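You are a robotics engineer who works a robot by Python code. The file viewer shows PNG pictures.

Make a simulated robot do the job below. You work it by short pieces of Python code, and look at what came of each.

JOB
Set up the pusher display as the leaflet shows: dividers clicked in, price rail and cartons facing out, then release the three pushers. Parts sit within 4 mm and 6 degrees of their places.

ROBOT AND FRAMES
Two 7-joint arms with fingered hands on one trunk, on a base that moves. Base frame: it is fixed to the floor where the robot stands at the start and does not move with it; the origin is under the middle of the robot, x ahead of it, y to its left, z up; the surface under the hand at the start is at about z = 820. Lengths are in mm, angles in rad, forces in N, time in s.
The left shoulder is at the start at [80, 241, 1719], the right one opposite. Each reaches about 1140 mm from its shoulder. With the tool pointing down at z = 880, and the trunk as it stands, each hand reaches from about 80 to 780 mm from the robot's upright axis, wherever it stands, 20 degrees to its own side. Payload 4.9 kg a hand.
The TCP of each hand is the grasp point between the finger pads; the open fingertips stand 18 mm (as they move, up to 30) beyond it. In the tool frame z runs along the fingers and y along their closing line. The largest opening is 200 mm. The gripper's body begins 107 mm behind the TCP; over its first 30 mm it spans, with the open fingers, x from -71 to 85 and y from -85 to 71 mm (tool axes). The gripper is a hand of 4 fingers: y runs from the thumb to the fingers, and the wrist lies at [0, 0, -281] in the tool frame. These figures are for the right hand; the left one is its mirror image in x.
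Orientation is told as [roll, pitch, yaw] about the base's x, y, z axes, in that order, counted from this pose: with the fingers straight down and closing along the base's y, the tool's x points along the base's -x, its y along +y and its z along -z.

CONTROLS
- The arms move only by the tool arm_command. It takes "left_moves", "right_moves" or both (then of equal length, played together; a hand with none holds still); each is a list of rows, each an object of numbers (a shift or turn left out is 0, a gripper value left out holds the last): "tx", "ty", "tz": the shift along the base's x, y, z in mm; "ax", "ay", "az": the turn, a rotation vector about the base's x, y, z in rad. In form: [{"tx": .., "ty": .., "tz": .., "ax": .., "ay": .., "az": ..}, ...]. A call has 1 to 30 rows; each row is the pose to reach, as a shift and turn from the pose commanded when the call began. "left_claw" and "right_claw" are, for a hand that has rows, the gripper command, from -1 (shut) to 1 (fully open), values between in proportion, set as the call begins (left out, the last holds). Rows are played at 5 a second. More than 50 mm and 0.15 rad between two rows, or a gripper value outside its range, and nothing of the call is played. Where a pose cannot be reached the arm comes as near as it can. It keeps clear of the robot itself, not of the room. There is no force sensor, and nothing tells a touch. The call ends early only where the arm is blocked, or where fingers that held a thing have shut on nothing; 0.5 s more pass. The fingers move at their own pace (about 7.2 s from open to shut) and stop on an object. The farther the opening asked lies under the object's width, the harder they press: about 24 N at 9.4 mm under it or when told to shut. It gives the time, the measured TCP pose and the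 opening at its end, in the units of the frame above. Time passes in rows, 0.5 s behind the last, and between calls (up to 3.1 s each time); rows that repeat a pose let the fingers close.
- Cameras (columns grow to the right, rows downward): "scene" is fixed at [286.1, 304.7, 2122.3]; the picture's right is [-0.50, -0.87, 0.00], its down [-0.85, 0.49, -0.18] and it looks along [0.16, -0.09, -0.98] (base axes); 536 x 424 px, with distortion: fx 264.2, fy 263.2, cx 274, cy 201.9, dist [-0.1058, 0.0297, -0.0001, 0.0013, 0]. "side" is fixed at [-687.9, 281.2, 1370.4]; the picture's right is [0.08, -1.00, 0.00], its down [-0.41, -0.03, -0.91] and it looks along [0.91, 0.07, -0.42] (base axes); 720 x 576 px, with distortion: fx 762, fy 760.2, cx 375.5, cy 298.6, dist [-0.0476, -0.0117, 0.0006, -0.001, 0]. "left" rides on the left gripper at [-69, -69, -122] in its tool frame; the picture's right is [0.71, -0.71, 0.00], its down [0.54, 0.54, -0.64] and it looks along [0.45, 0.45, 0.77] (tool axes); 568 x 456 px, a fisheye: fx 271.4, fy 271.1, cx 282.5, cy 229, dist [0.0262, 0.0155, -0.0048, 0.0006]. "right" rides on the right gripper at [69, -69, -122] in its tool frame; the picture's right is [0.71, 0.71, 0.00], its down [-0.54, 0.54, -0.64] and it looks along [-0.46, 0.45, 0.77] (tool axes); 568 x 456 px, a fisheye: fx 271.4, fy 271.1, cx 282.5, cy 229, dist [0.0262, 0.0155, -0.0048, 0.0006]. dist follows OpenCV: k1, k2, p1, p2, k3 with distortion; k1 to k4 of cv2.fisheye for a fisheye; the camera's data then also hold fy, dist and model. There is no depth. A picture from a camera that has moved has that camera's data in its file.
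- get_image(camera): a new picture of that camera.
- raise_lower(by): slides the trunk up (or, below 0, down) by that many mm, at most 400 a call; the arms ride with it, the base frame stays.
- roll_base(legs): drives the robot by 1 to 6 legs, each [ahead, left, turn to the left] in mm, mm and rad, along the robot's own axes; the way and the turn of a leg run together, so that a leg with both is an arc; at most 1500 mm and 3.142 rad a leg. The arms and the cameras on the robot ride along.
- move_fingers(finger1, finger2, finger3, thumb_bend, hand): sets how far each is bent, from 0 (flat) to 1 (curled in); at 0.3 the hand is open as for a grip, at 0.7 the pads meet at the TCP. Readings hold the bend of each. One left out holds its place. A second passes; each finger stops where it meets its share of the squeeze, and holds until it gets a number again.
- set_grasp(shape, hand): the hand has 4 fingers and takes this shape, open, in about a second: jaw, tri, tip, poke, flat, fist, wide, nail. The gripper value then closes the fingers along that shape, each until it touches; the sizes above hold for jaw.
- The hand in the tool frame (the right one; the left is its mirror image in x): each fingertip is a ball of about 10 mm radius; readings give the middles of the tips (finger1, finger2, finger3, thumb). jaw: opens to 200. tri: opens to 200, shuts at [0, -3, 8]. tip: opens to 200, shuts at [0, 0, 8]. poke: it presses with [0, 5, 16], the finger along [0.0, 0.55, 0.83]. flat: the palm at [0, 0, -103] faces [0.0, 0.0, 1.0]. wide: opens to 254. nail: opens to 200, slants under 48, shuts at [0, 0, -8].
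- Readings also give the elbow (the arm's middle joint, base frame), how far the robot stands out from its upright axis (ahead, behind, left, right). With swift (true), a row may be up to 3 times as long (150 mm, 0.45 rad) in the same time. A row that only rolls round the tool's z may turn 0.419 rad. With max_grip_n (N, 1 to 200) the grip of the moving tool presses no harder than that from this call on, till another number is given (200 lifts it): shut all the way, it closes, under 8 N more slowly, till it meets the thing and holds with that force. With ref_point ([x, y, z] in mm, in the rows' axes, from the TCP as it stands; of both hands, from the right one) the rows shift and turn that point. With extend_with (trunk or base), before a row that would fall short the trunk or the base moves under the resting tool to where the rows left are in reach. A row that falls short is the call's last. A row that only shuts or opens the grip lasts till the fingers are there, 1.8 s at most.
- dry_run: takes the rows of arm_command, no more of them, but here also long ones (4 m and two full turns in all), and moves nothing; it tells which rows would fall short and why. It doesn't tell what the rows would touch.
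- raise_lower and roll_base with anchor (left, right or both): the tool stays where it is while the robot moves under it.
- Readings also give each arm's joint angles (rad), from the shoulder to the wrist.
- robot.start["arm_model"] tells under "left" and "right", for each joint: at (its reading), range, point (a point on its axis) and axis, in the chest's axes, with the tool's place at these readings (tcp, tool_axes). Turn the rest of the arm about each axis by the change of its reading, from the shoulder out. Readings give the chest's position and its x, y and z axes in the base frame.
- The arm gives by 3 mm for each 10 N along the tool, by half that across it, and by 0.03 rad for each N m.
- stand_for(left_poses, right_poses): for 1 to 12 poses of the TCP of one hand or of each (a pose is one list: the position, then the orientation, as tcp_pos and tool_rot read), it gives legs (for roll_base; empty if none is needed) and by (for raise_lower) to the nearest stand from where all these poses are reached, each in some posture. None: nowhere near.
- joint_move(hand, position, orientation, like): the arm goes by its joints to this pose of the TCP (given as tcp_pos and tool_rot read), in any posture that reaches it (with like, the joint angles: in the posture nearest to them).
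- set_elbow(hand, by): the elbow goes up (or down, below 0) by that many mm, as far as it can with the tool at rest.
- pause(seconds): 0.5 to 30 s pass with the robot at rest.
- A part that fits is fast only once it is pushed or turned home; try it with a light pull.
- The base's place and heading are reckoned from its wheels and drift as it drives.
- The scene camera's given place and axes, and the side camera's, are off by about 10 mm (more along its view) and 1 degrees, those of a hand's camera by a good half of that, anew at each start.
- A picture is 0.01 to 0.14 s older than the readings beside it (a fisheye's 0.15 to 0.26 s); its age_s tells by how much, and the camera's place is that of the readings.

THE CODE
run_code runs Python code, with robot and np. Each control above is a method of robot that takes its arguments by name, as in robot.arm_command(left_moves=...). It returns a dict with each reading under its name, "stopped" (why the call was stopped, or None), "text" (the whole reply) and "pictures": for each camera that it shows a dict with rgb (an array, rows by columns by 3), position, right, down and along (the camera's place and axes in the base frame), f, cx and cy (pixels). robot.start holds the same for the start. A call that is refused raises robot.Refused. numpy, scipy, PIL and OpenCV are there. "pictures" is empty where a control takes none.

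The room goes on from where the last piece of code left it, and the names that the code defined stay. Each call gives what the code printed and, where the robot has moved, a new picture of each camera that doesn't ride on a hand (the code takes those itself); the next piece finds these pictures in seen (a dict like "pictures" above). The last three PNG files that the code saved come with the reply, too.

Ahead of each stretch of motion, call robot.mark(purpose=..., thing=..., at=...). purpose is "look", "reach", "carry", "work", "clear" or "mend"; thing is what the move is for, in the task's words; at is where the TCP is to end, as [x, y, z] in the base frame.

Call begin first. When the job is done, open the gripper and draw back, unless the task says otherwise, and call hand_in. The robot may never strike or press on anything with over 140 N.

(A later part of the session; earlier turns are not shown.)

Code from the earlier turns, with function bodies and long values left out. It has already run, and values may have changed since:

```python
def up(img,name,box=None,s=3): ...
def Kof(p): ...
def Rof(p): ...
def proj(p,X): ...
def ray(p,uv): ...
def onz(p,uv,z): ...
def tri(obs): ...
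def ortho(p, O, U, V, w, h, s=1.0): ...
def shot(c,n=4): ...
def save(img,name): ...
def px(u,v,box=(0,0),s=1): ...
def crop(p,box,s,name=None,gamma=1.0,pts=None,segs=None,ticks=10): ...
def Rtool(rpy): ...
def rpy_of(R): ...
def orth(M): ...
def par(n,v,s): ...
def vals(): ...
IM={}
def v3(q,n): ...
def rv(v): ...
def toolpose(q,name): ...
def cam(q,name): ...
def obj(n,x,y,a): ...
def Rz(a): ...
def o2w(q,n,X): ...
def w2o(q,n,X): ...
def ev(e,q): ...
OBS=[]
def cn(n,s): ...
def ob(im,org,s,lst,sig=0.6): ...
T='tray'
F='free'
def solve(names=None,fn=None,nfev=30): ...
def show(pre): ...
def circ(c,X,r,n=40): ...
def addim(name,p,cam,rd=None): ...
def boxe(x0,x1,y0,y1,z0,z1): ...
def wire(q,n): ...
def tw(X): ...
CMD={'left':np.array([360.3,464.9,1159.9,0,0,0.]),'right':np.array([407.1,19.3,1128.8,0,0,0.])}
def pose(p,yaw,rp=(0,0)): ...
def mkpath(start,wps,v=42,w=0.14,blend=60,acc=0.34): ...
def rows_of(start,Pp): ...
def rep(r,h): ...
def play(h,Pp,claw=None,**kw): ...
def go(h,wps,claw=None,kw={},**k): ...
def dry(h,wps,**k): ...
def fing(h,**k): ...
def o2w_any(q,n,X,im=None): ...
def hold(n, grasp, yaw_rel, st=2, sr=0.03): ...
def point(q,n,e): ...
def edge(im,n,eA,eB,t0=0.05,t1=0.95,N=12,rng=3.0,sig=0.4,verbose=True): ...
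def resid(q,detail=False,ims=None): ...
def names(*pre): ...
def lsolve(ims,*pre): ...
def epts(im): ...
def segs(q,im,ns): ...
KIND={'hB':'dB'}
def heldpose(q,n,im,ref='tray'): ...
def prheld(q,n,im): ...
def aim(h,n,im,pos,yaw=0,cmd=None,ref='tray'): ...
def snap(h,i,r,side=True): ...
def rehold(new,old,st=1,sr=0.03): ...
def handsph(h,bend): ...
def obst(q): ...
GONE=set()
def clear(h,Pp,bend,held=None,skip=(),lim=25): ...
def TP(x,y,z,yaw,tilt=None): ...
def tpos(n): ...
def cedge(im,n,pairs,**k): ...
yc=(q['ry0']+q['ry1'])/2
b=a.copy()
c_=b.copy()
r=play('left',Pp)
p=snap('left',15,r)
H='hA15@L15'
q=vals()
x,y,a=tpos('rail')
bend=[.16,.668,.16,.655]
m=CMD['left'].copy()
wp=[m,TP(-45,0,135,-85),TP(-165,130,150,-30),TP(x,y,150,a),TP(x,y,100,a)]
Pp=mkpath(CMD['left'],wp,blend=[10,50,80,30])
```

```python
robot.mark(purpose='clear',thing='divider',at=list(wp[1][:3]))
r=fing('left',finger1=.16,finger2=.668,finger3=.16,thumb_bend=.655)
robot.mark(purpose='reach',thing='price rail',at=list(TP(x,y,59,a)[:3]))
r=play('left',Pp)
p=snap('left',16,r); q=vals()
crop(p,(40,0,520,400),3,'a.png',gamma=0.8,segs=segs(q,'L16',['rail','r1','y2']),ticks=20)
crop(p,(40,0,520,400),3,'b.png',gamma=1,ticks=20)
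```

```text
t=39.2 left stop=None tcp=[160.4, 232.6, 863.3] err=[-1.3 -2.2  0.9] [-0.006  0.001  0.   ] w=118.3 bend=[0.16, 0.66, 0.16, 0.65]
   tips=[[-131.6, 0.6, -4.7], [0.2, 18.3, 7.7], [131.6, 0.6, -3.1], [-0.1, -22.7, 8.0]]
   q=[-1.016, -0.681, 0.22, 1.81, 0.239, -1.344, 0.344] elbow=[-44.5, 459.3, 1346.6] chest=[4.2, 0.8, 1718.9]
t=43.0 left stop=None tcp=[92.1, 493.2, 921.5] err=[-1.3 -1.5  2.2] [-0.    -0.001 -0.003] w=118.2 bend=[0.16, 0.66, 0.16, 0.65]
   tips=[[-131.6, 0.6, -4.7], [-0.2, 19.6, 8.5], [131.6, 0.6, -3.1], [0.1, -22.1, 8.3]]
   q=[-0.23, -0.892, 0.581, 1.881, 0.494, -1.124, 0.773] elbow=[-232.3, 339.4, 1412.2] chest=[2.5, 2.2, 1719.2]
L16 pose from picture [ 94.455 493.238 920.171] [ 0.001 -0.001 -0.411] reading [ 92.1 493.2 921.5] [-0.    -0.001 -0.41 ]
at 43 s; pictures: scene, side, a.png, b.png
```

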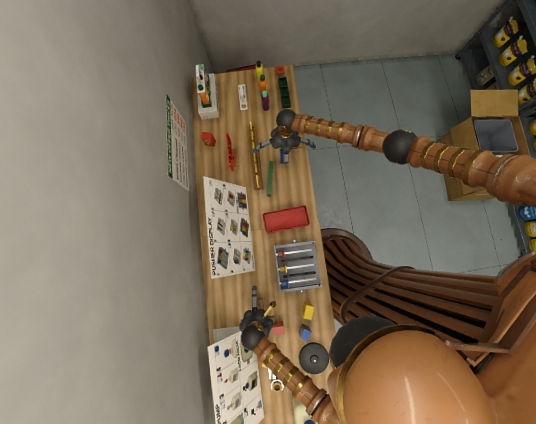

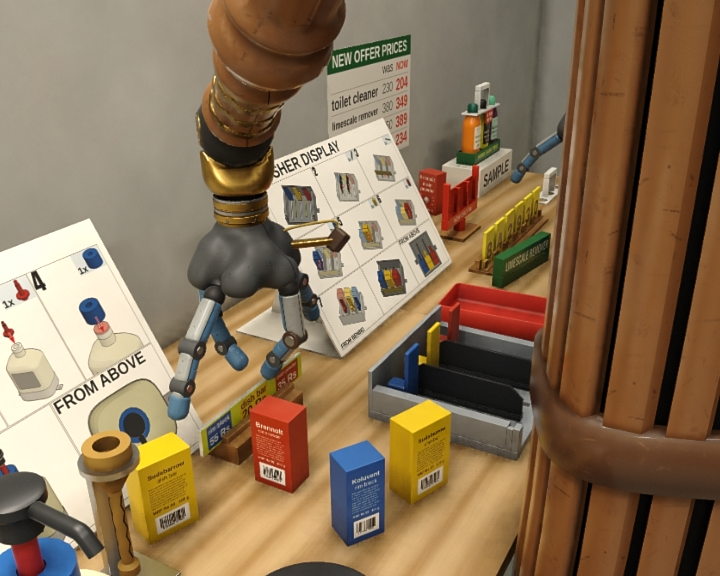

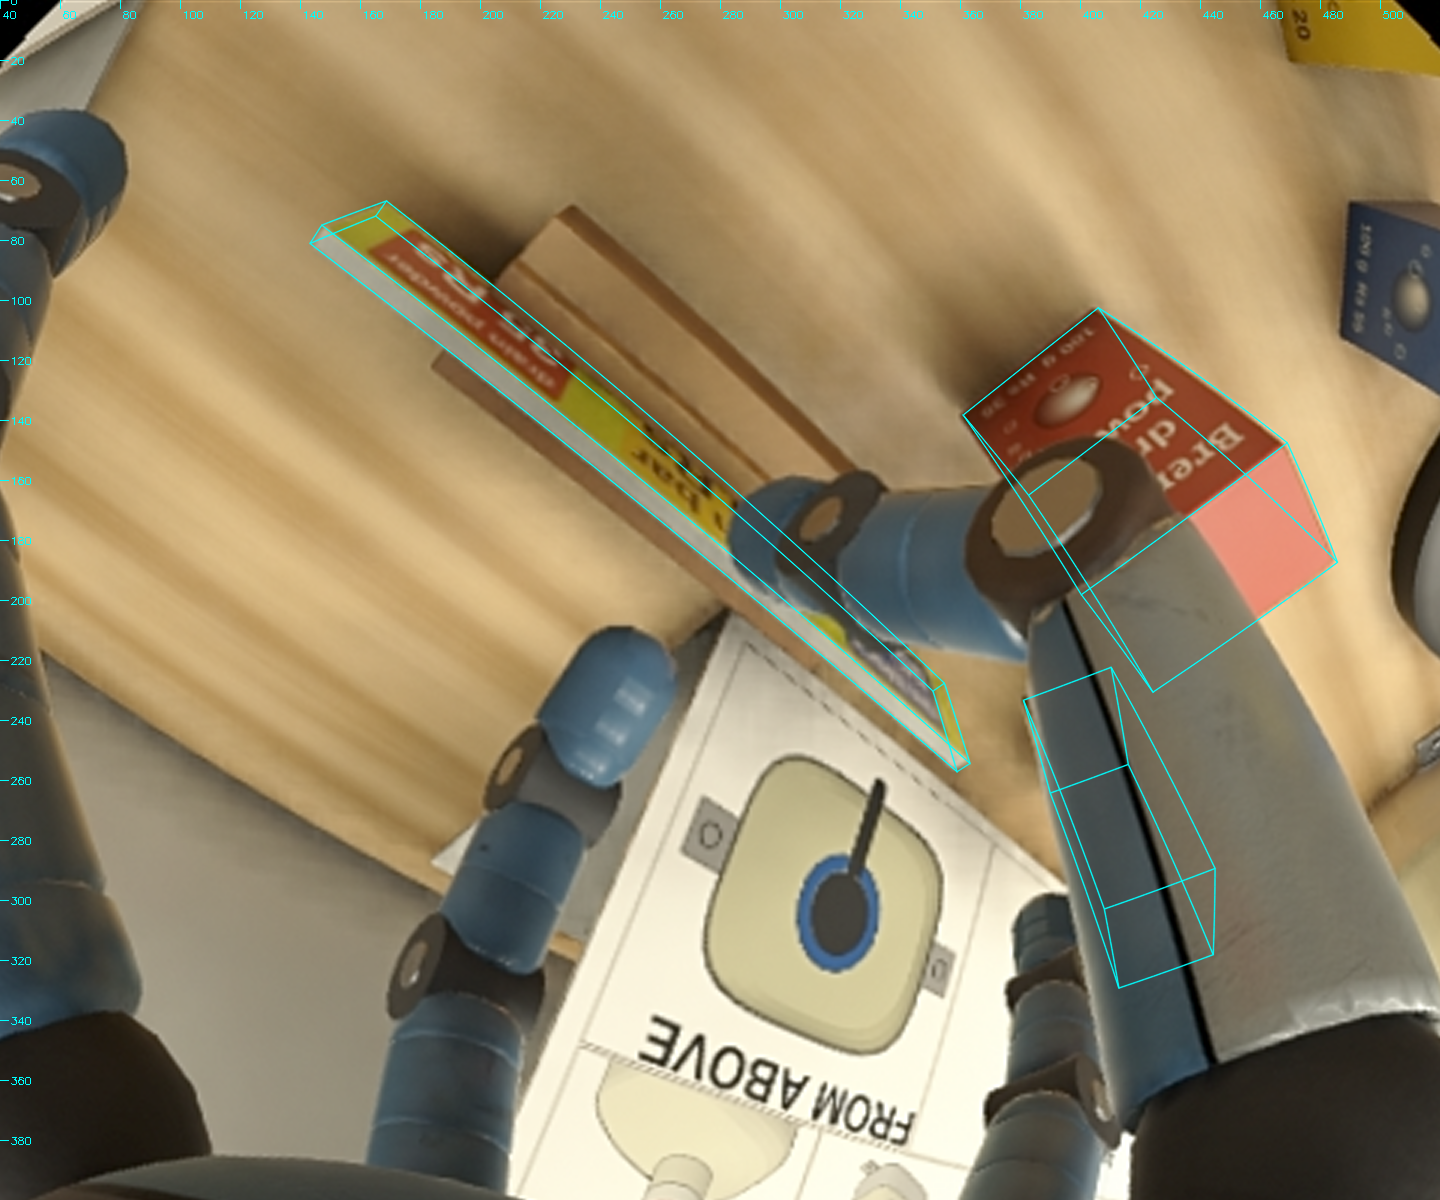

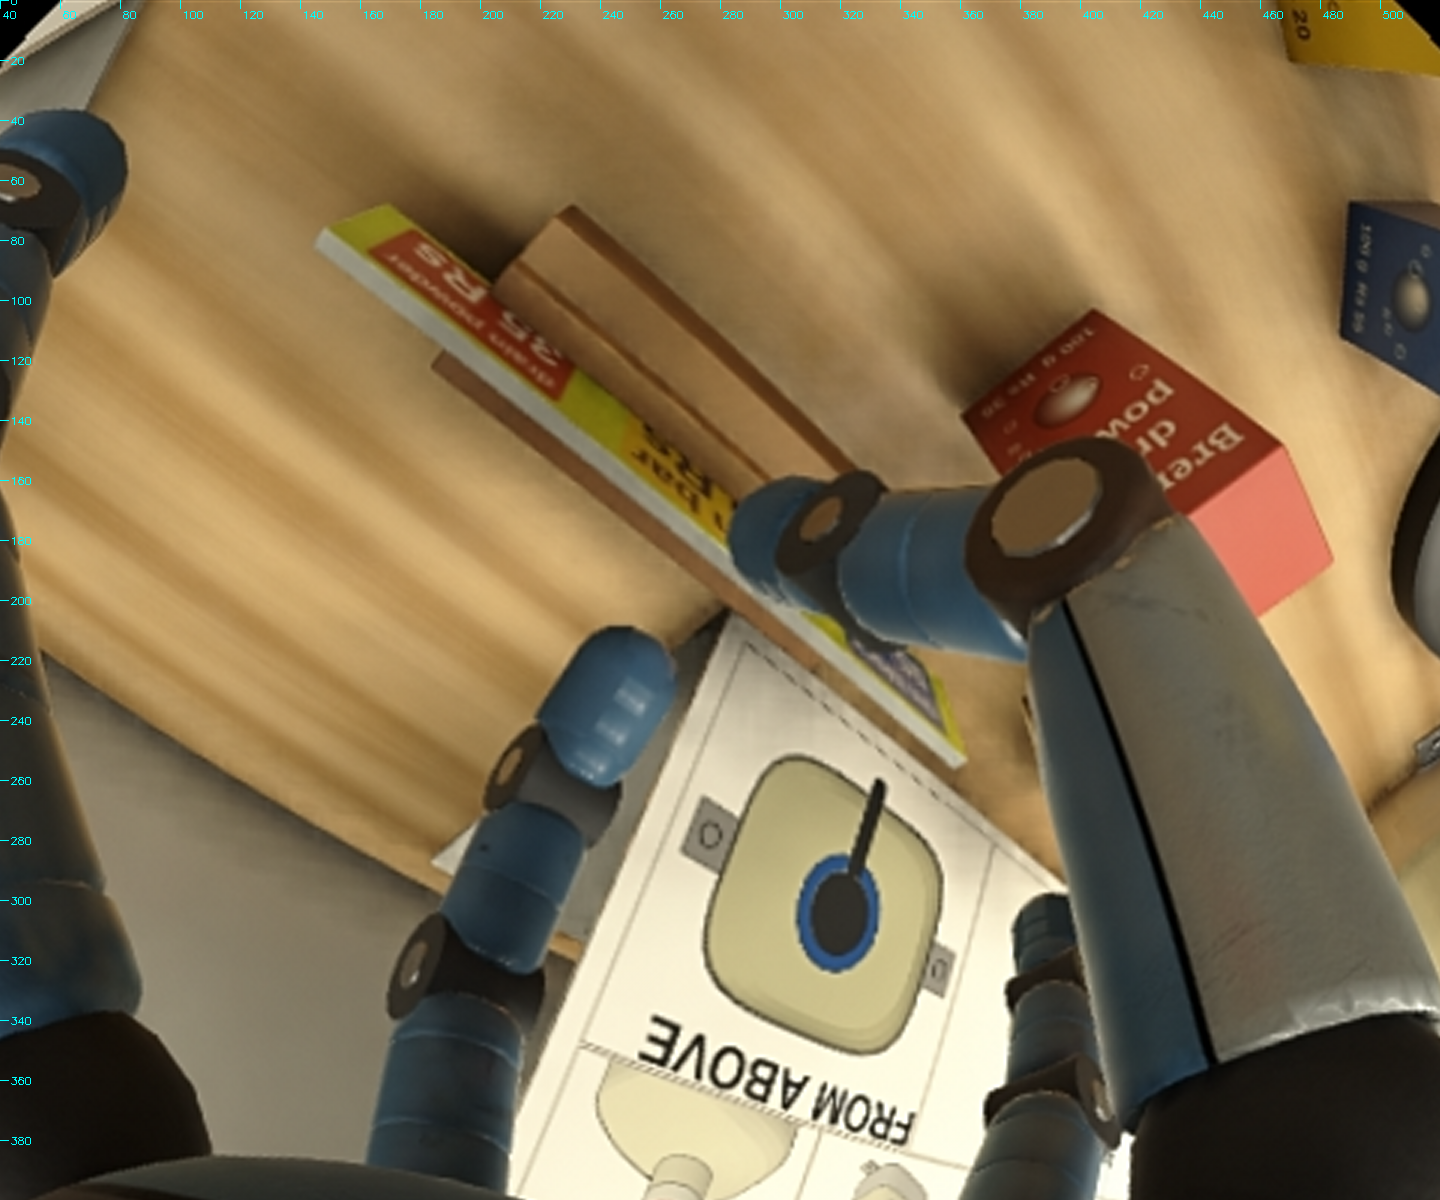

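```python
ob('L16',(40,0),3,[('r1','--0',1094,308),('r1','+-0',960,413),('r1','--h',1284,443),('r1','-+h',1335,560),('b1','--0',1349,200),('b1','+-0',1339,337),('y1','+-0',1290,61),(F,'pBR',728,607)])
OBS.pop()
edge('L16','rail','-rl,rt/2,rz1','rl,rt/2,rz1',0.03,0.97,rng=2,N=16); edge('L16','rail','-rl,-rt/2,rz1','rl,-rt/2,rz1',0.45,0.97,rng=1.5); edge('L16','rail','rl,-rt/2,rz0','rl,-rt/2,rz1',0.2,0.8,N=4,rng=3,sig=.3); edge('L16','rail','-rl,-rt/2,rz0','-rl,-rt/2,rz1',0.2,0.8,N=4,rng=2.5,sig=.3); edge('L16','rail','-rl,-rt/2,rz0','rl,-rt/2,rz0',0.86,0.99,N=4,rng=2)
print(solve()); resid(vals(),True,['L16']); show(['L16_','rail_','rt','rl','rz0','rz1','r1_','rw','rd','rh'])
q=vals(); t,Rt=toolpose(q,'L16'); print(w2o(q,'rail',t),t-CMD['left'][:3],rpy_of(Rt)-CMD['left'][3:])
g=pose(o2w(q,'rail',[0,0,58.5])+CMD['left'][:3]-t,np.degrees(q['rail_a']))
r=go('left',[g],v=25)
r=fing('left',finger2=0.703,thumb_bend=0.703)
p=snap('left',17,r); q=vals()
crop(p,(60,20,460,340),3.5,'a.png',gamma=0.8,segs=segs(q,'L17',['rail']),ticks=20)
crop(IM['S17']['p'],(150,310,330,470),7,'c.png',gamma=0.8)
```

```text
L16 rail -rl,rt/2,rz1 | rl,rt/2,rz1 16 [ 0.  -0.1 -0.1  0.   0.   0.  -0.1  0.   0.  -0.1 -0.2 -0.3 -0.2 -0.1 -0.2 -0.1]
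L16 rail -rl,-rt/2,rz1 | rl,-rt/2,rz1 11 [0.7 0.4 0.3 0.5 0.  1.2 1.3 1.3 1.1 0.9 0.2]
L16 rail rl,-rt/2,rz0 | rl,-rt/2,rz1 4 [-0.8 -0.7 -0.9 -1.6]
L16 rail -rl,-rt/2,rz0 | -rl,-rt/2,rz1 3 [0.6 0.3 0.4]
L16 rail -rl,-rt/2,rz0 | rl,-rt/2,rz0 4 [ 0.   0.   0.  -0.4]
193.50541154727884
L16 rms 0.3 []
L16 edges rms 0.34 []
r1_x=1.3±0.5; r1_y=444.2±0.4; r1_a=66.53°±0.40; rail_x=93.4±0.4; rail_y=494.6±0.4; rail_a=-23.30°±0.11; rl=102.3±0.3; rt=4.8±0.2; rz0=25.9±0.6; rz1=60.8±0.4; rw=50.1±0.3; rd=35.1±0.4; rh=93.7±0.3; L16_t0=0.1±0.4; L16_r0=-0.07°±0.10; L16_t1=-0.3±0.4; L16_r1=0.07°±0.10; L16_t2=0.7±0.4; L16_r2=0.03°±0.08
[  0.682  -1.548 102.431] [-0.036 -1.833  2.174] [-0.001 -0.    -0.003]
t=44.2 left stop=None tcp=[93.4, 494.1, 876.8] err=[ 0.  -2.3  1.4] [ 0.001 -0.002 -0.003] w=118.2 bend=[0.16, 0.66, 0.16, 0.65]
   tips=[[-131.6, 0.6, -4.7], [-0.2, 19.6, 8.5], [131.6, 0.6, -3.1], [0.1, -22.1, 8.3]]
   q=[-0.253, -0.841, 0.572, 1.754, 0.482, -1.049, 0.754] elbow=[-213.8, 341.7, 1393.4] chest=[2.8, 1.7, 1718.6]
t=45.6 left stop=None tcp=[93.6, 494.2, 876.3] err=[ 0.2 -2.2  0.9] [ 0.002  0.    -0.003] w=116.8 bend=[0.16, 0.69, 0.16, 0.69]
   tips=[[-131.6, 0.6, -4.7], [0.1, 9.6, 9.1], [131.6, 0.6, -3.1], [0.5, -10.2, 8.3]]
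   q=[-0.253, -0.84, 0.572, 1.752, 0.482, -1.049, 0.754] elbow=[-214.1, 339.3, 1394.9] chest=[2.7, 1.6, 1718.5]
L17 pose from picture [ 92.483 494.795 875.435] [ 0.002 -0.001 -0.41 ] reading [ 93.6 494.2 876.3] [ 0.002  0.001 -0.41 ]
at 46 s; pictures: scene, side, a.png, c.png
```

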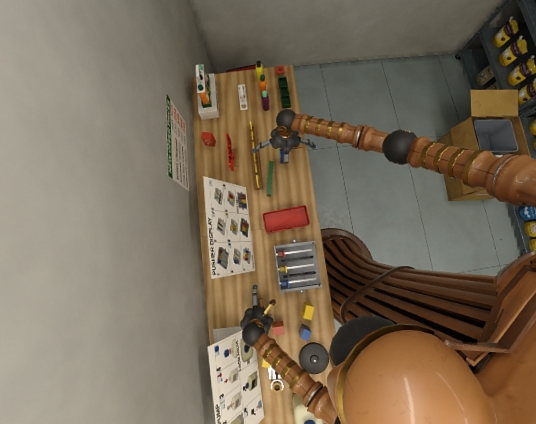

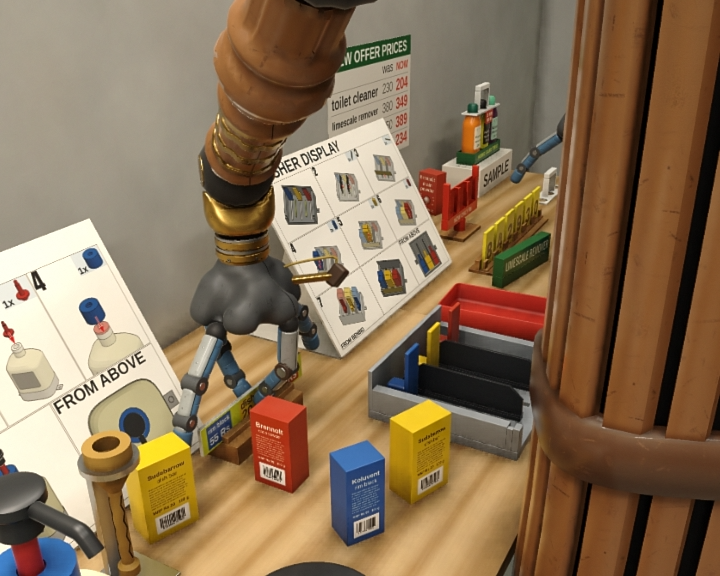

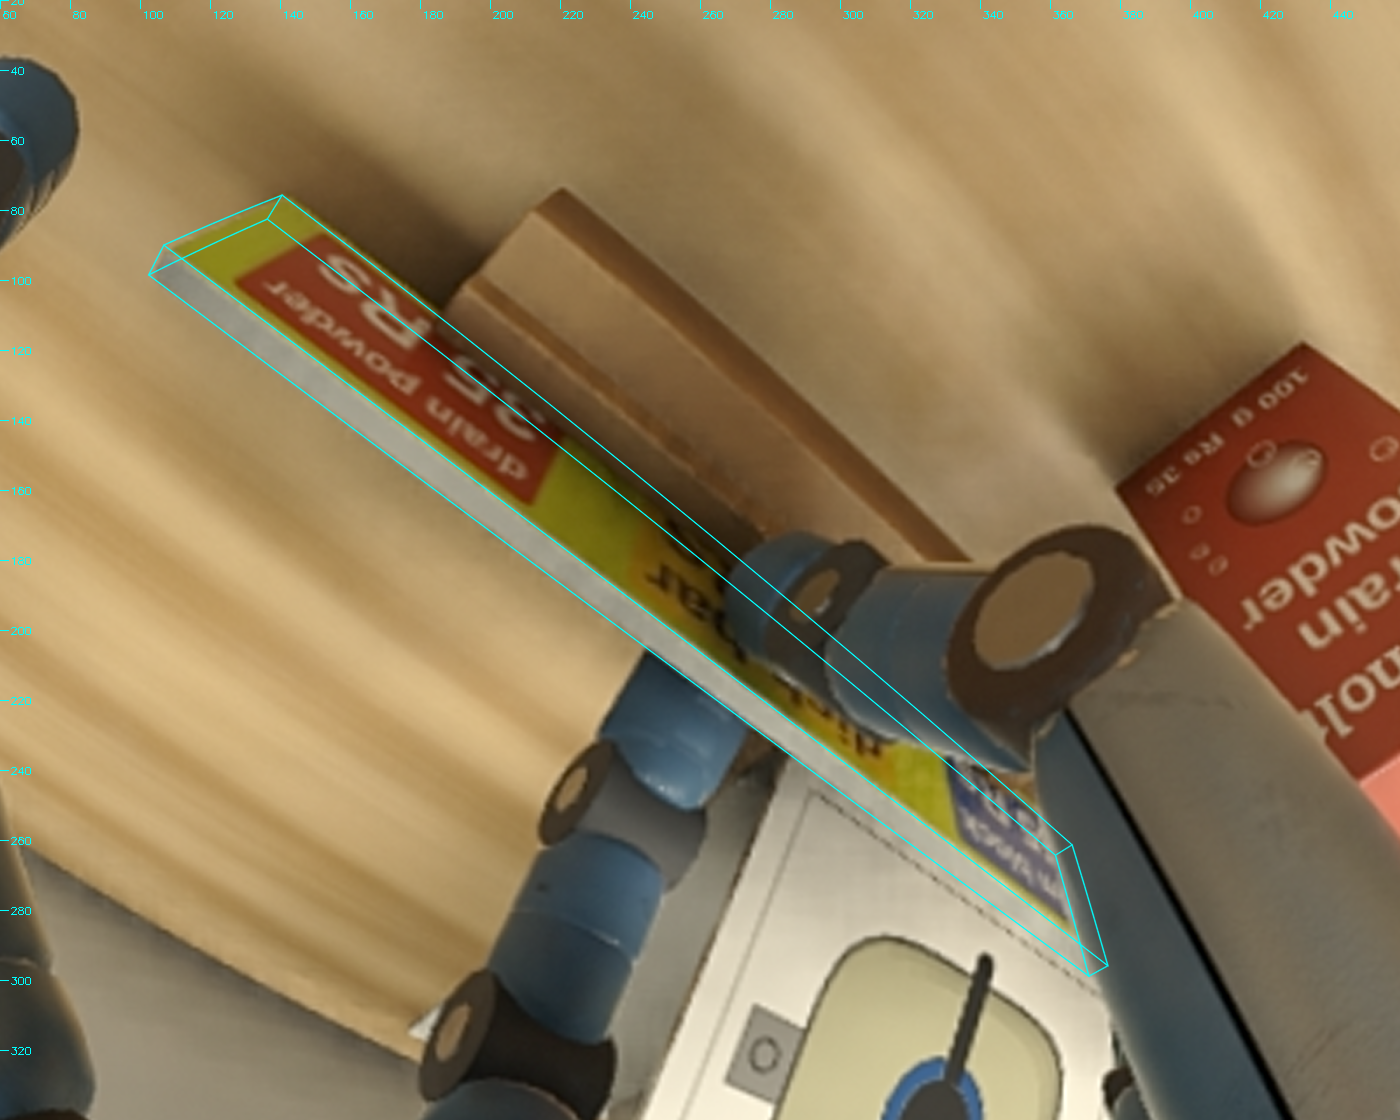

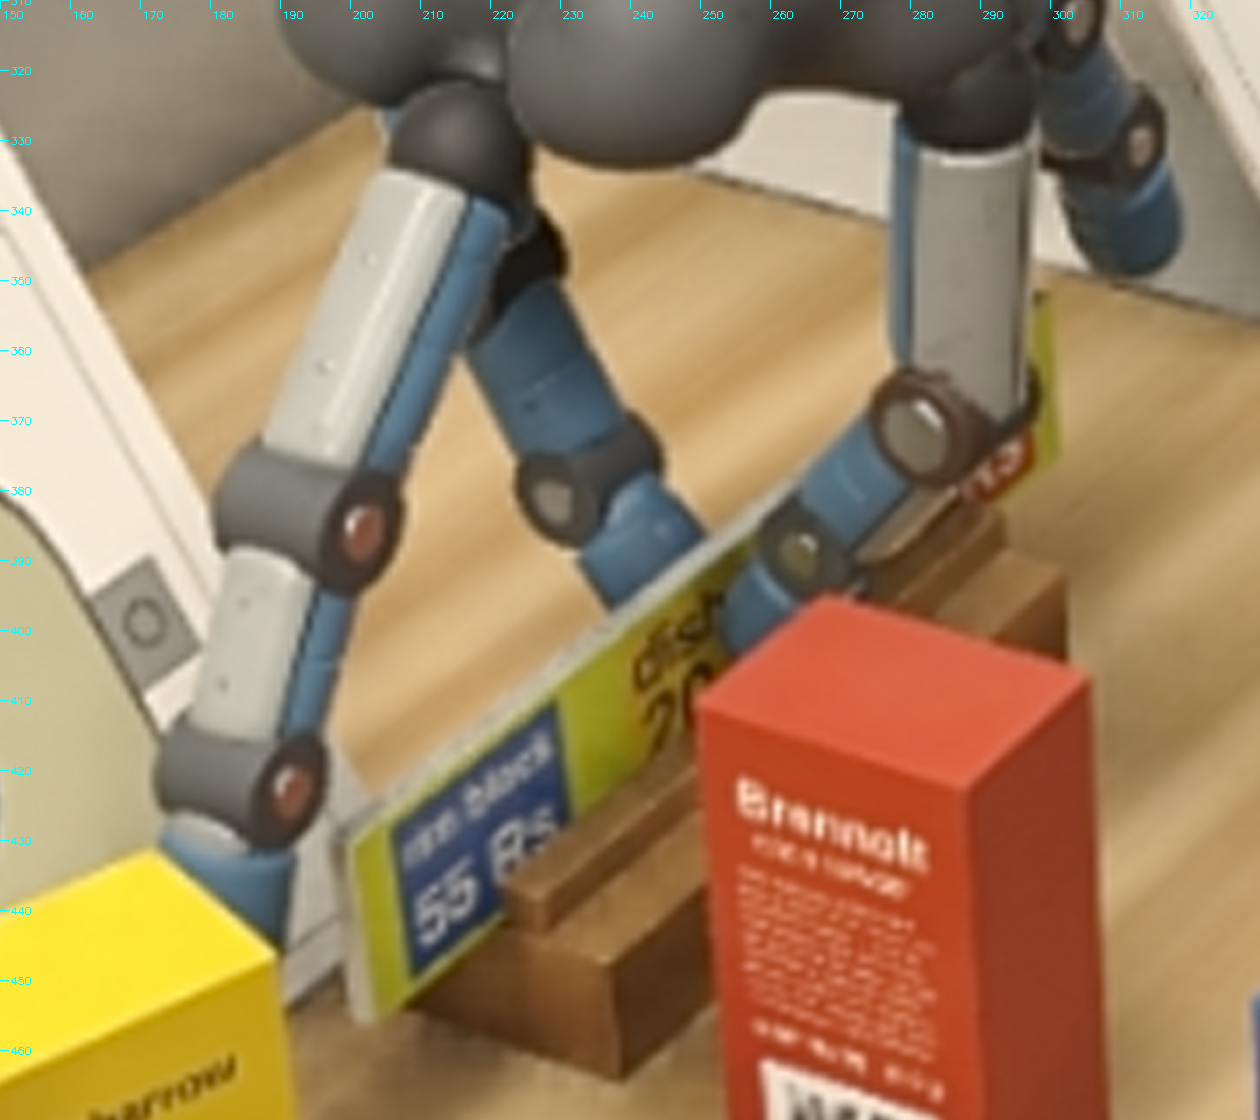

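```python
hold('hR',[0,0,57.5],0,st=[1,1,1.5],sr=[0.05,0.03,0.03]); KIND['hR']='rail'; GONE.add('rail')
ys=(q['sy0']+q['sy1'])/2
u=CMD['left'].copy(); u[2]+=92
wp=[u,TP(-0.5,ys+1.7,146,0),TP(-0.5,ys+1.7,82,0)]
Pp=mkpath(CMD['left'],wp,blend=[40,35]); c=clear('left',Pp,[.16,.7,.16,.7],'hR',skip=('railT','holder')); print(len(Pp),c)
assert c[0][0]>4
robot.mark(purpose='carry',thing='price rail',at=list(TP(0,ys,43.5,0)[:3]))
r=play('left',Pp)
p=snap('left',18,r); q=vals()
crop(p,(40,0,450,340),3.5,'a.png',gamma=0.8,segs=segs(q,'L18',['tray','hR@L18']),ticks=20)
crop(p,(40,0,450,340),3.5,'b.png',gamma=0.8,ticks=20)
crop(IM['S18']['p'],(440,340,560,470),8,'c.png',gamma=0.8)
```

```text
15 [(7.5, 'wallL', 'held', np.float64(14.0)), (7.5, 'wallR', 'held', np.float64(14.0)), (10.3, 'div2', 'held', np.float64(13.5)), (10.5, 'div1', 'held', np.float64(13.5)), (14.5, 'y2', 'f32', np.float64(0.0)), (22.4, 'r1', 'held', np.float64(4.5)), (22.5, 'pushb', 'held', np.float64(6.75)), (22.5, 'pushy', 'held', np.float64(6.75))]
t=49.2 left stop=None tcp=[160.3, 140.4, 902.9] err=[ 0.4 -3.3  1.8] [-0.009  0.003 -0.001] w=116.5 bend=[0.16, 0.69, 0.16, 0.69]
   tips=[[-131.6, 0.6, -4.7], [0.3, 11.9, 9.4], [131.6, 0.6, -3.1], [0.3, -8.7, 6.5]]
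   q=[-0.005, -0.766, -0.225, 1.957, -0.159, -1.206, 1.389] elbow=[-200.6, 232.6, 1369.6] chest=[3.9, 0.4, 1718.7]
L18 pose from picture [159.779 140.881 902.582] [-0.007  0.001 -0.406] reading [160.3 140.4 902.9] [-0.009 -0.001 -0.406]
at 49 s; pictures: scene, side, a.png, b.png, c.png
```

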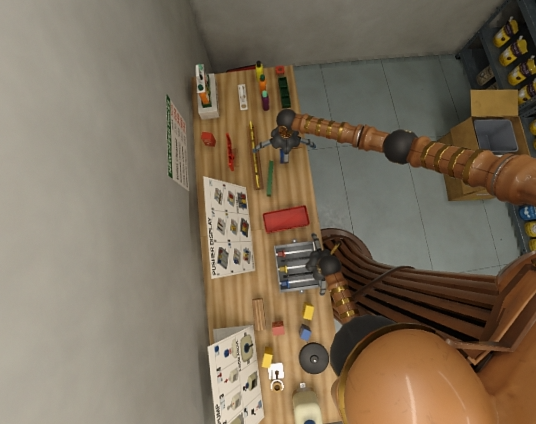

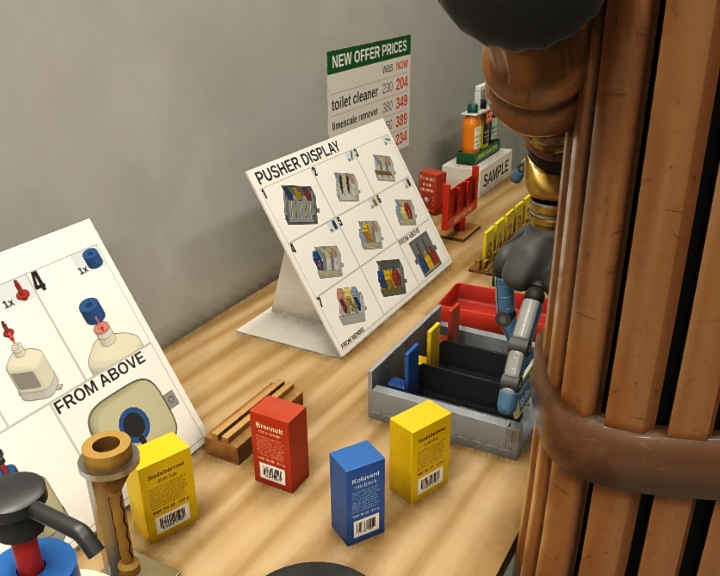

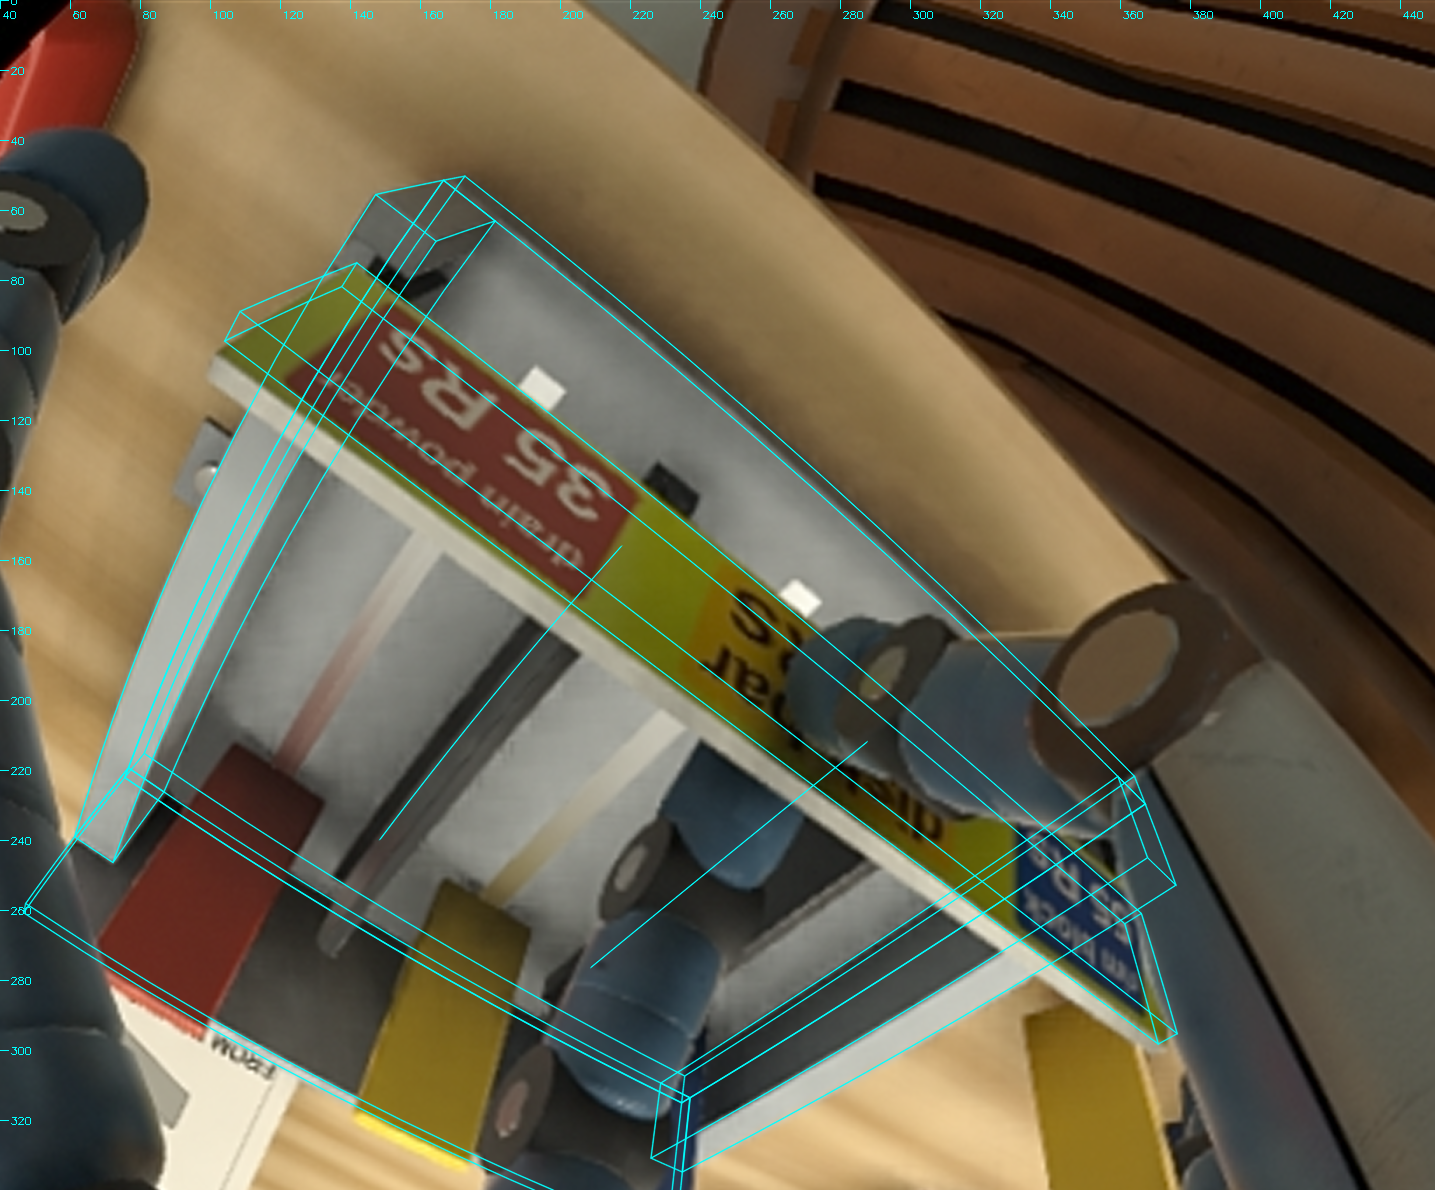

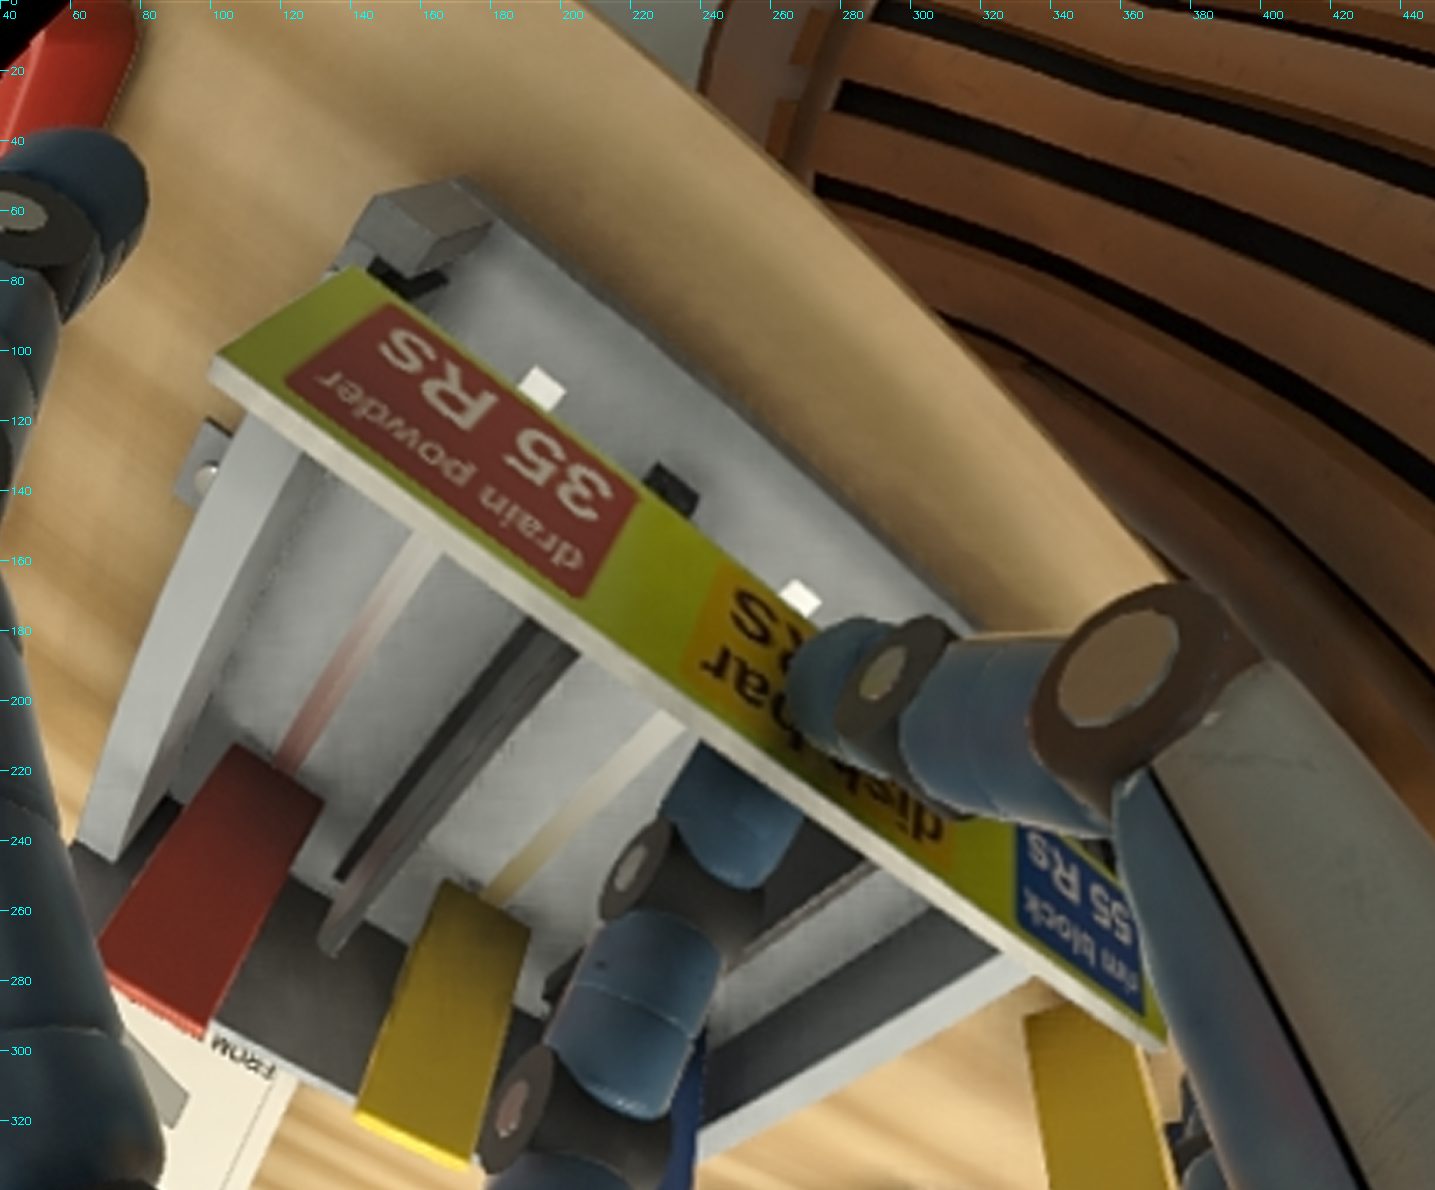

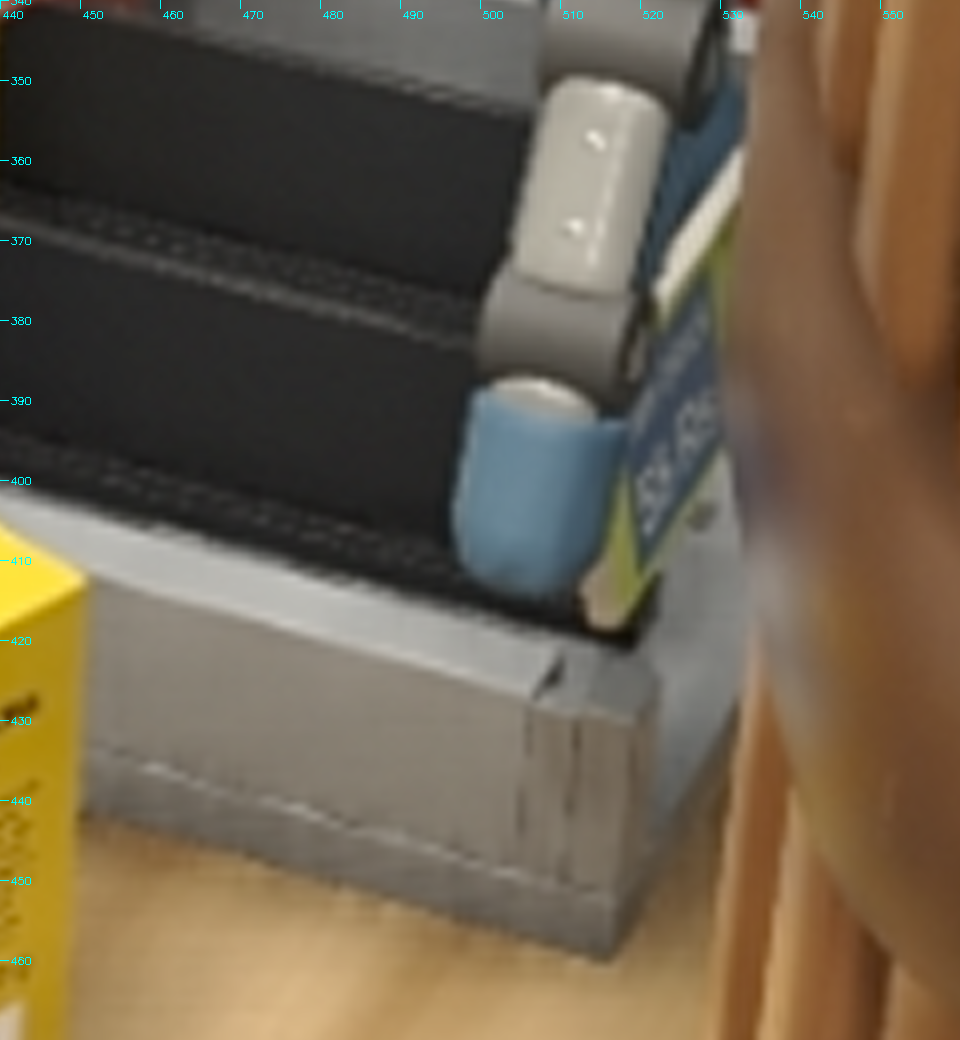

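```python
H='hR@L18'
for k_,v in dict(rlo=92,rli=44,blo=-92,bli=-50,lz0=28,lz1=58).items(): par(k_,v,10)
ob('L16',(40,0),3,[('rail','rlo,-rt/2,lz1',367,254),('rail','rlo,-rt/2,lz0',411,229),('rail','rli,-rt/2,lz1',556,401),('rail','blo,-rt/2,lz1',941,729)])
ob('S0',(120,320),5,[('rail','blo,-rt/2,lz1',433,543),('rail','blo,-rt/2,lz0',444,652),('rail','bli,-rt/2,lz1',551,453),('rail','rlo,-rt/2,lz1',884,188),('rail','rlo,-rt/2,lz0',889,275),('rail','rli,-rt/2,lz1',776,272)])
ob('L18',(40,0),3.5,[(H,'rlo,-rt/2,lz1',283,380),(H,'rlo,-rt/2,lz0',390,302),(H,'rli,-rt/2,lz1',579,602),(H,'rli,-rt/2,lz0',641,489),(H,'bli,-rt/2,lz1',1016,923),(H,'blo,-rt/2,lz1',1146,1018),(H,'rl,-rt/2,rz0',354,264),(H,'rl,rt/2,rz1',204,380),(H,'-rl,rt/2,rz1',1153,1056),
 (T,'W,-D,hs',375,195),(T,'W-ts,-D,hs',436,241),(T,'W-ts,-D,hb',494,222),(T,'W-ts,sy0,hs',410,278),(T,'lrx+lw,ly,hb',537,365),(T,'lrx-lw,ly,hb',566,388),(T,'lyx+lw,ly,hb',797,578),(T,'lyx-lw,ly,hb',823,598),(T,'W-ts,D-tb,hs',113,863),(T,'W,D-tb,hs',75,839),('r1','--0',1022,1016)])
OBS.pop()
ob('S18',(440,340),8,[(H,'-rl,0,rz0',604,630),(H,'blo,-rt/2,lz0',641,574)],.5)
lsolve(['L18','S18','L16','S0'],'L18_','hR_','rlo','rli','blo','bli','lz0','lz1')
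edge('L18',H,'-rl,-rt/2,rz0','rl,-rt/2,rz0',0.55,0.97,rng=2); edge('L18',H,'-rl,rt/2,rz1','rl,rt/2,rz1',0.03,0.97,rng=2,N=16); edge('L18',H,'rl,-rt/2,rz0','rl,-rt/2,rz1',0.25,0.9,N=5,rng=2)
edge('L18',T,'W,-D,hs','W,D,hs',0.35,0.9,rng=2);edge('L18',T,'-W+ts,-D,hs','-W+ts,D,hs',0.25,0.85,rng=2);edge('L18',T,'-W,-D,hs','-W,D,hs',0.25,0.85,rng=2)
print(solve()); resid(vals(),True,['L16','S0','L18','S18']); show(['hR_','L18_','rl','rt','rz0','rz1','sx','sy0','sy1','rlo','rli','blo','bli','lz0','lz1']); q=vals(); prheld(q,'hR','L18')
print([w2o(q,'tray',point(q,H,e)).round(1) for e in['-rl,0,rz0','rl,0,rz0','-rl,0,rz1','rl,0,rz1']])
save(np.hstack([crop(IM['L13']['p'],(230,0,275,45),12,gamma=0.7),crop(IM['R7']['p'],(285,0,355,45),12,gamma=0.8)]),'a.png')
```

```text
L16 rms 0.68 [('rail', 'rlo,-rt/2,lz1', array([-0.2, -1.3])), ('rail', 'blo,-rt/2,lz1', array([1.3, 1.8]))]
L16 edges rms 0.34 []
L18 rms 0.45 [('hR@L18', 'rli,-rt/2,lz0', array([-0.4,  1.3])), ('tray', 'lyx-lw,ly,hb', array([-0.2,  1.2]))]
S0 rms 0.37 [('dA', 'df,-dl,dfh', array([-0.6,  1.2])), ('rail', 'rlo,-rt/2,lz0', array([-0.1,  1.8]))]
S0 edges rms 0.06 []
S18 rms 0.56 [('hR@L18', '-rl,0,rz0', array([ 0.2, -1.1]))]
hR_t0=1.1±0.3; hR_r0=9.57°±0.61; hR_t1=2.9±0.3; hR_r1=-0.52°±0.25; hR_t2=-2.5±0.4; hR_r2=-0.54°±0.18; L18_t0=0.2±0.2; L18_r0=0.02°±0.10; L18_t1=0.4±0.2; L18_r1=-0.03°±0.10; L18_t2=-0.4±0.4; L18_r2=-0.13°±0.08; rlo=93.1±0.2; rli=43.2±0.3; blo=-91.8±0.4; bli=-48.9±0.5; lz0=28.2±0.4; lz1=57.8±0.3
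L18 hR@L18 -rl,-rt/2,rz0 | rl,-rt/2,rz0 11 [ 0.   0.1  0.1  0.   0.4 -1.8 -1.7 -0.1 -1.7 -1.8  0.4]
L18 hR@L18 -rl,rt/2,rz1 | rl,rt/2,rz1 16 [-0.5 -0.3 -0.3 -0.5 -0.2 -0.2 -0.1 -0.1 -0.1  0.2  0.2 -0.1  0.1  0.3  0.1  0.1]
L18 hR@L18 rl,-rt/2,rz0 | rl,-rt/2,rz1 5 [-0.3 -0.5 -0.2 -0.1 -0.2]
L18 tray W,-D,hs | W,D,hs 12 [-0.1  0.   0.1  0.2  0.1  0.1  0.   0.1 -0.1 -0.3  0.5  0.5]
L18 tray -W+ts,-D,hs | -W+ts,D,hs 12 [0.1 0.2 0.2 0.2 0.3 0.4 0.3 0.4 0.3 0.4 0.5 0.2]
L18 tray -W,-D,hs | -W,D,hs 12 [-0.1  0.1 -0.1  0.1  0.1  0.2  0.   0.2  0.2 -0.1  0.1  0.2]
236.4194421447878
L16 rms 0.6 [('rail', 'blo,-rt/2,lz1', array([1.1, 1.4]))]
L16 edges rms 0.4 []
L18 rms 0.43 [('hR@L18', 'rli,-rt/2,lz0', array([-0.5,  1.5]))]
L18 edges rms 0.42 [('hR@L18', '-rl,-rt/2,rz0', 'rl,-rt/2,rz0', array([-0.2, -0.3, -0.3, -0.3, -0.7,  1.5,  1.4, -0.2,  1.4,  1.5, -0.7]))]
S0 rms 0.38 [('rail', 'rlo,-rt/2,lz0', array([-0.1,  2. ]))]
S0 edges rms 0.06 []
S18 rms 0.45 []
rl=102.5±0.3; rt=4.7±0.2; rz0=25.5±0.4; rz1=60.9±0.3; sy0=-91.8±0.2; sy1=-84.1±0.2; sx=103.8±0.5; hR_t0=1.0±0.3; hR_r0=9.07°±0.57; hR_t1=3.0±0.3; hR_r1=-0.34°±0.26; hR_t2=-2.1±0.6; hR_r2=-0.64°±0.19; L18_t0=0.1±0.3; L18_r0=0.02°±0.10; L18_t1=0.3±0.3; L18_r1=-0.01°±0.09; L18_t2=-0.3±0.3; L18_r2=-0.08°±0.08; rlo=93.3±0.3; rli=43.2±0.3; blo=-91.7±0.5; bli=-49.0±0.6; lz0=27.8±0.5; lz1=57.7±0.3
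hR in tray [  0.18 -95.1   28.94] [-9.51 -0.29  0.51]
[array([-102.4,  -91.8,   53.6]), array([102.5, -90. ,  54.6]), array([-102.7,  -85.9,   88.5]), array([102.2, -84.1,  89.5])]
at 49 s; pictures: a.png
```

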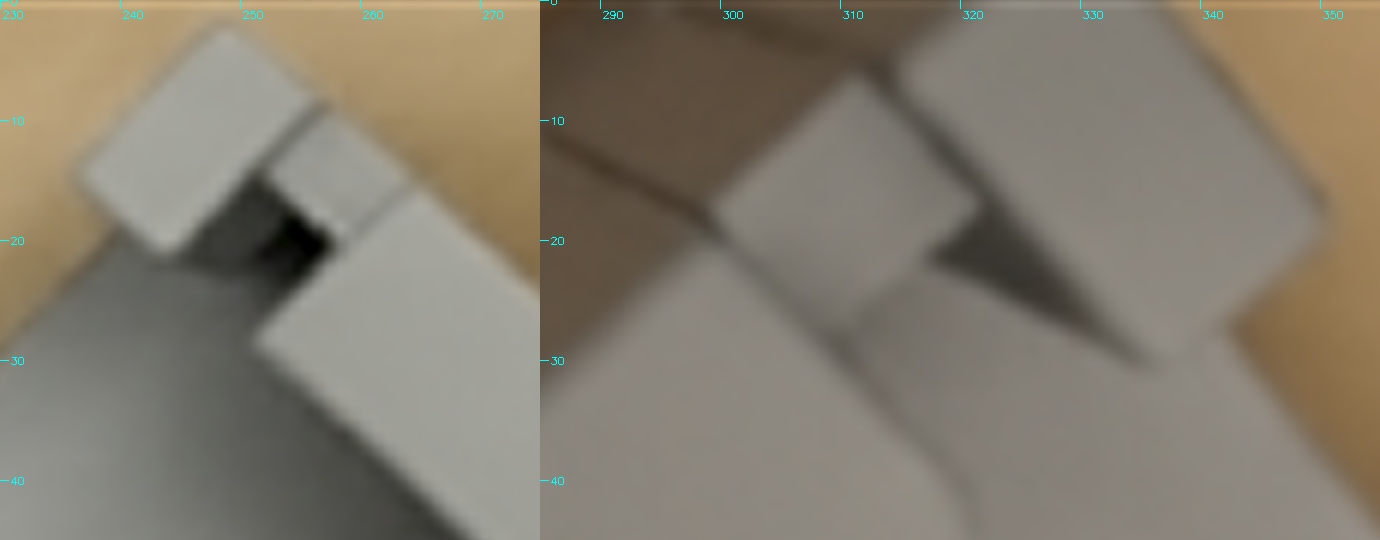

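```python
ys=(q['sy0']+q['sy1'])/2
tg=aim('left','hR','L18',[0,ys,46-q['rz0']],0); print(tg)
d=dry('left',[tg],w=0.08)
assert 'every row' in d['text']
r=go('left',[tg],w=0.08)
p=snap('left',19,r); rehold('hR19','hR'); q=vals()
crop(p,(40,0,450,340),3.5,'a.png',gamma=0.8,segs=segs(q,'L19',['tray','hR19@L19']),ticks=20)
crop(p,(40,0,450,340),3.5,'b.png',gamma=0.8,ticks=20)
crop(IM['S19']['p'],(470,370,560,470),12,'c.png',gamma=0.8)
```

```text
[159.293 141.771 892.921   0.166   0.006  -0.413]
5 rows: every row is in reach
left fingertips at the last pose, as now bent (base frame): [[279.0, 87.0, 897.0], [165.0, 152.0, 887.0], [39.0, 192.0, 898.0], [156.0, 133.0, 886.0]]
t=51.8 left stop=None tcp=[159.4, 140.6, 894.0] err=[ 0.1 -1.2  1.1] [-0.002 -0.002 -0.   ] w=116.5 bend=[0.16, 0.69, 0.16, 0.69]
   tips=[[-131.6, 0.6, -4.7], [0.3, 11.9, 9.4], [131.6, 0.6, -3.1], [0.3, -8.7, 6.5]]
   q=[-0.143, -0.731, -0.305, 1.895, -0.394, -1.211, 1.676] elbow=[-188.3, 267.3, 1360.3] chest=[4.0, 0.5, 1719.1]
L19 pose from picture [158.62  141.223 894.091] [ 0.165  0.005 -0.412] reading [159.4 140.6 894. ] [ 0.165  0.004 -0.413]
at 52 s; pictures: scene, side, a.png, b.png, c.png
```

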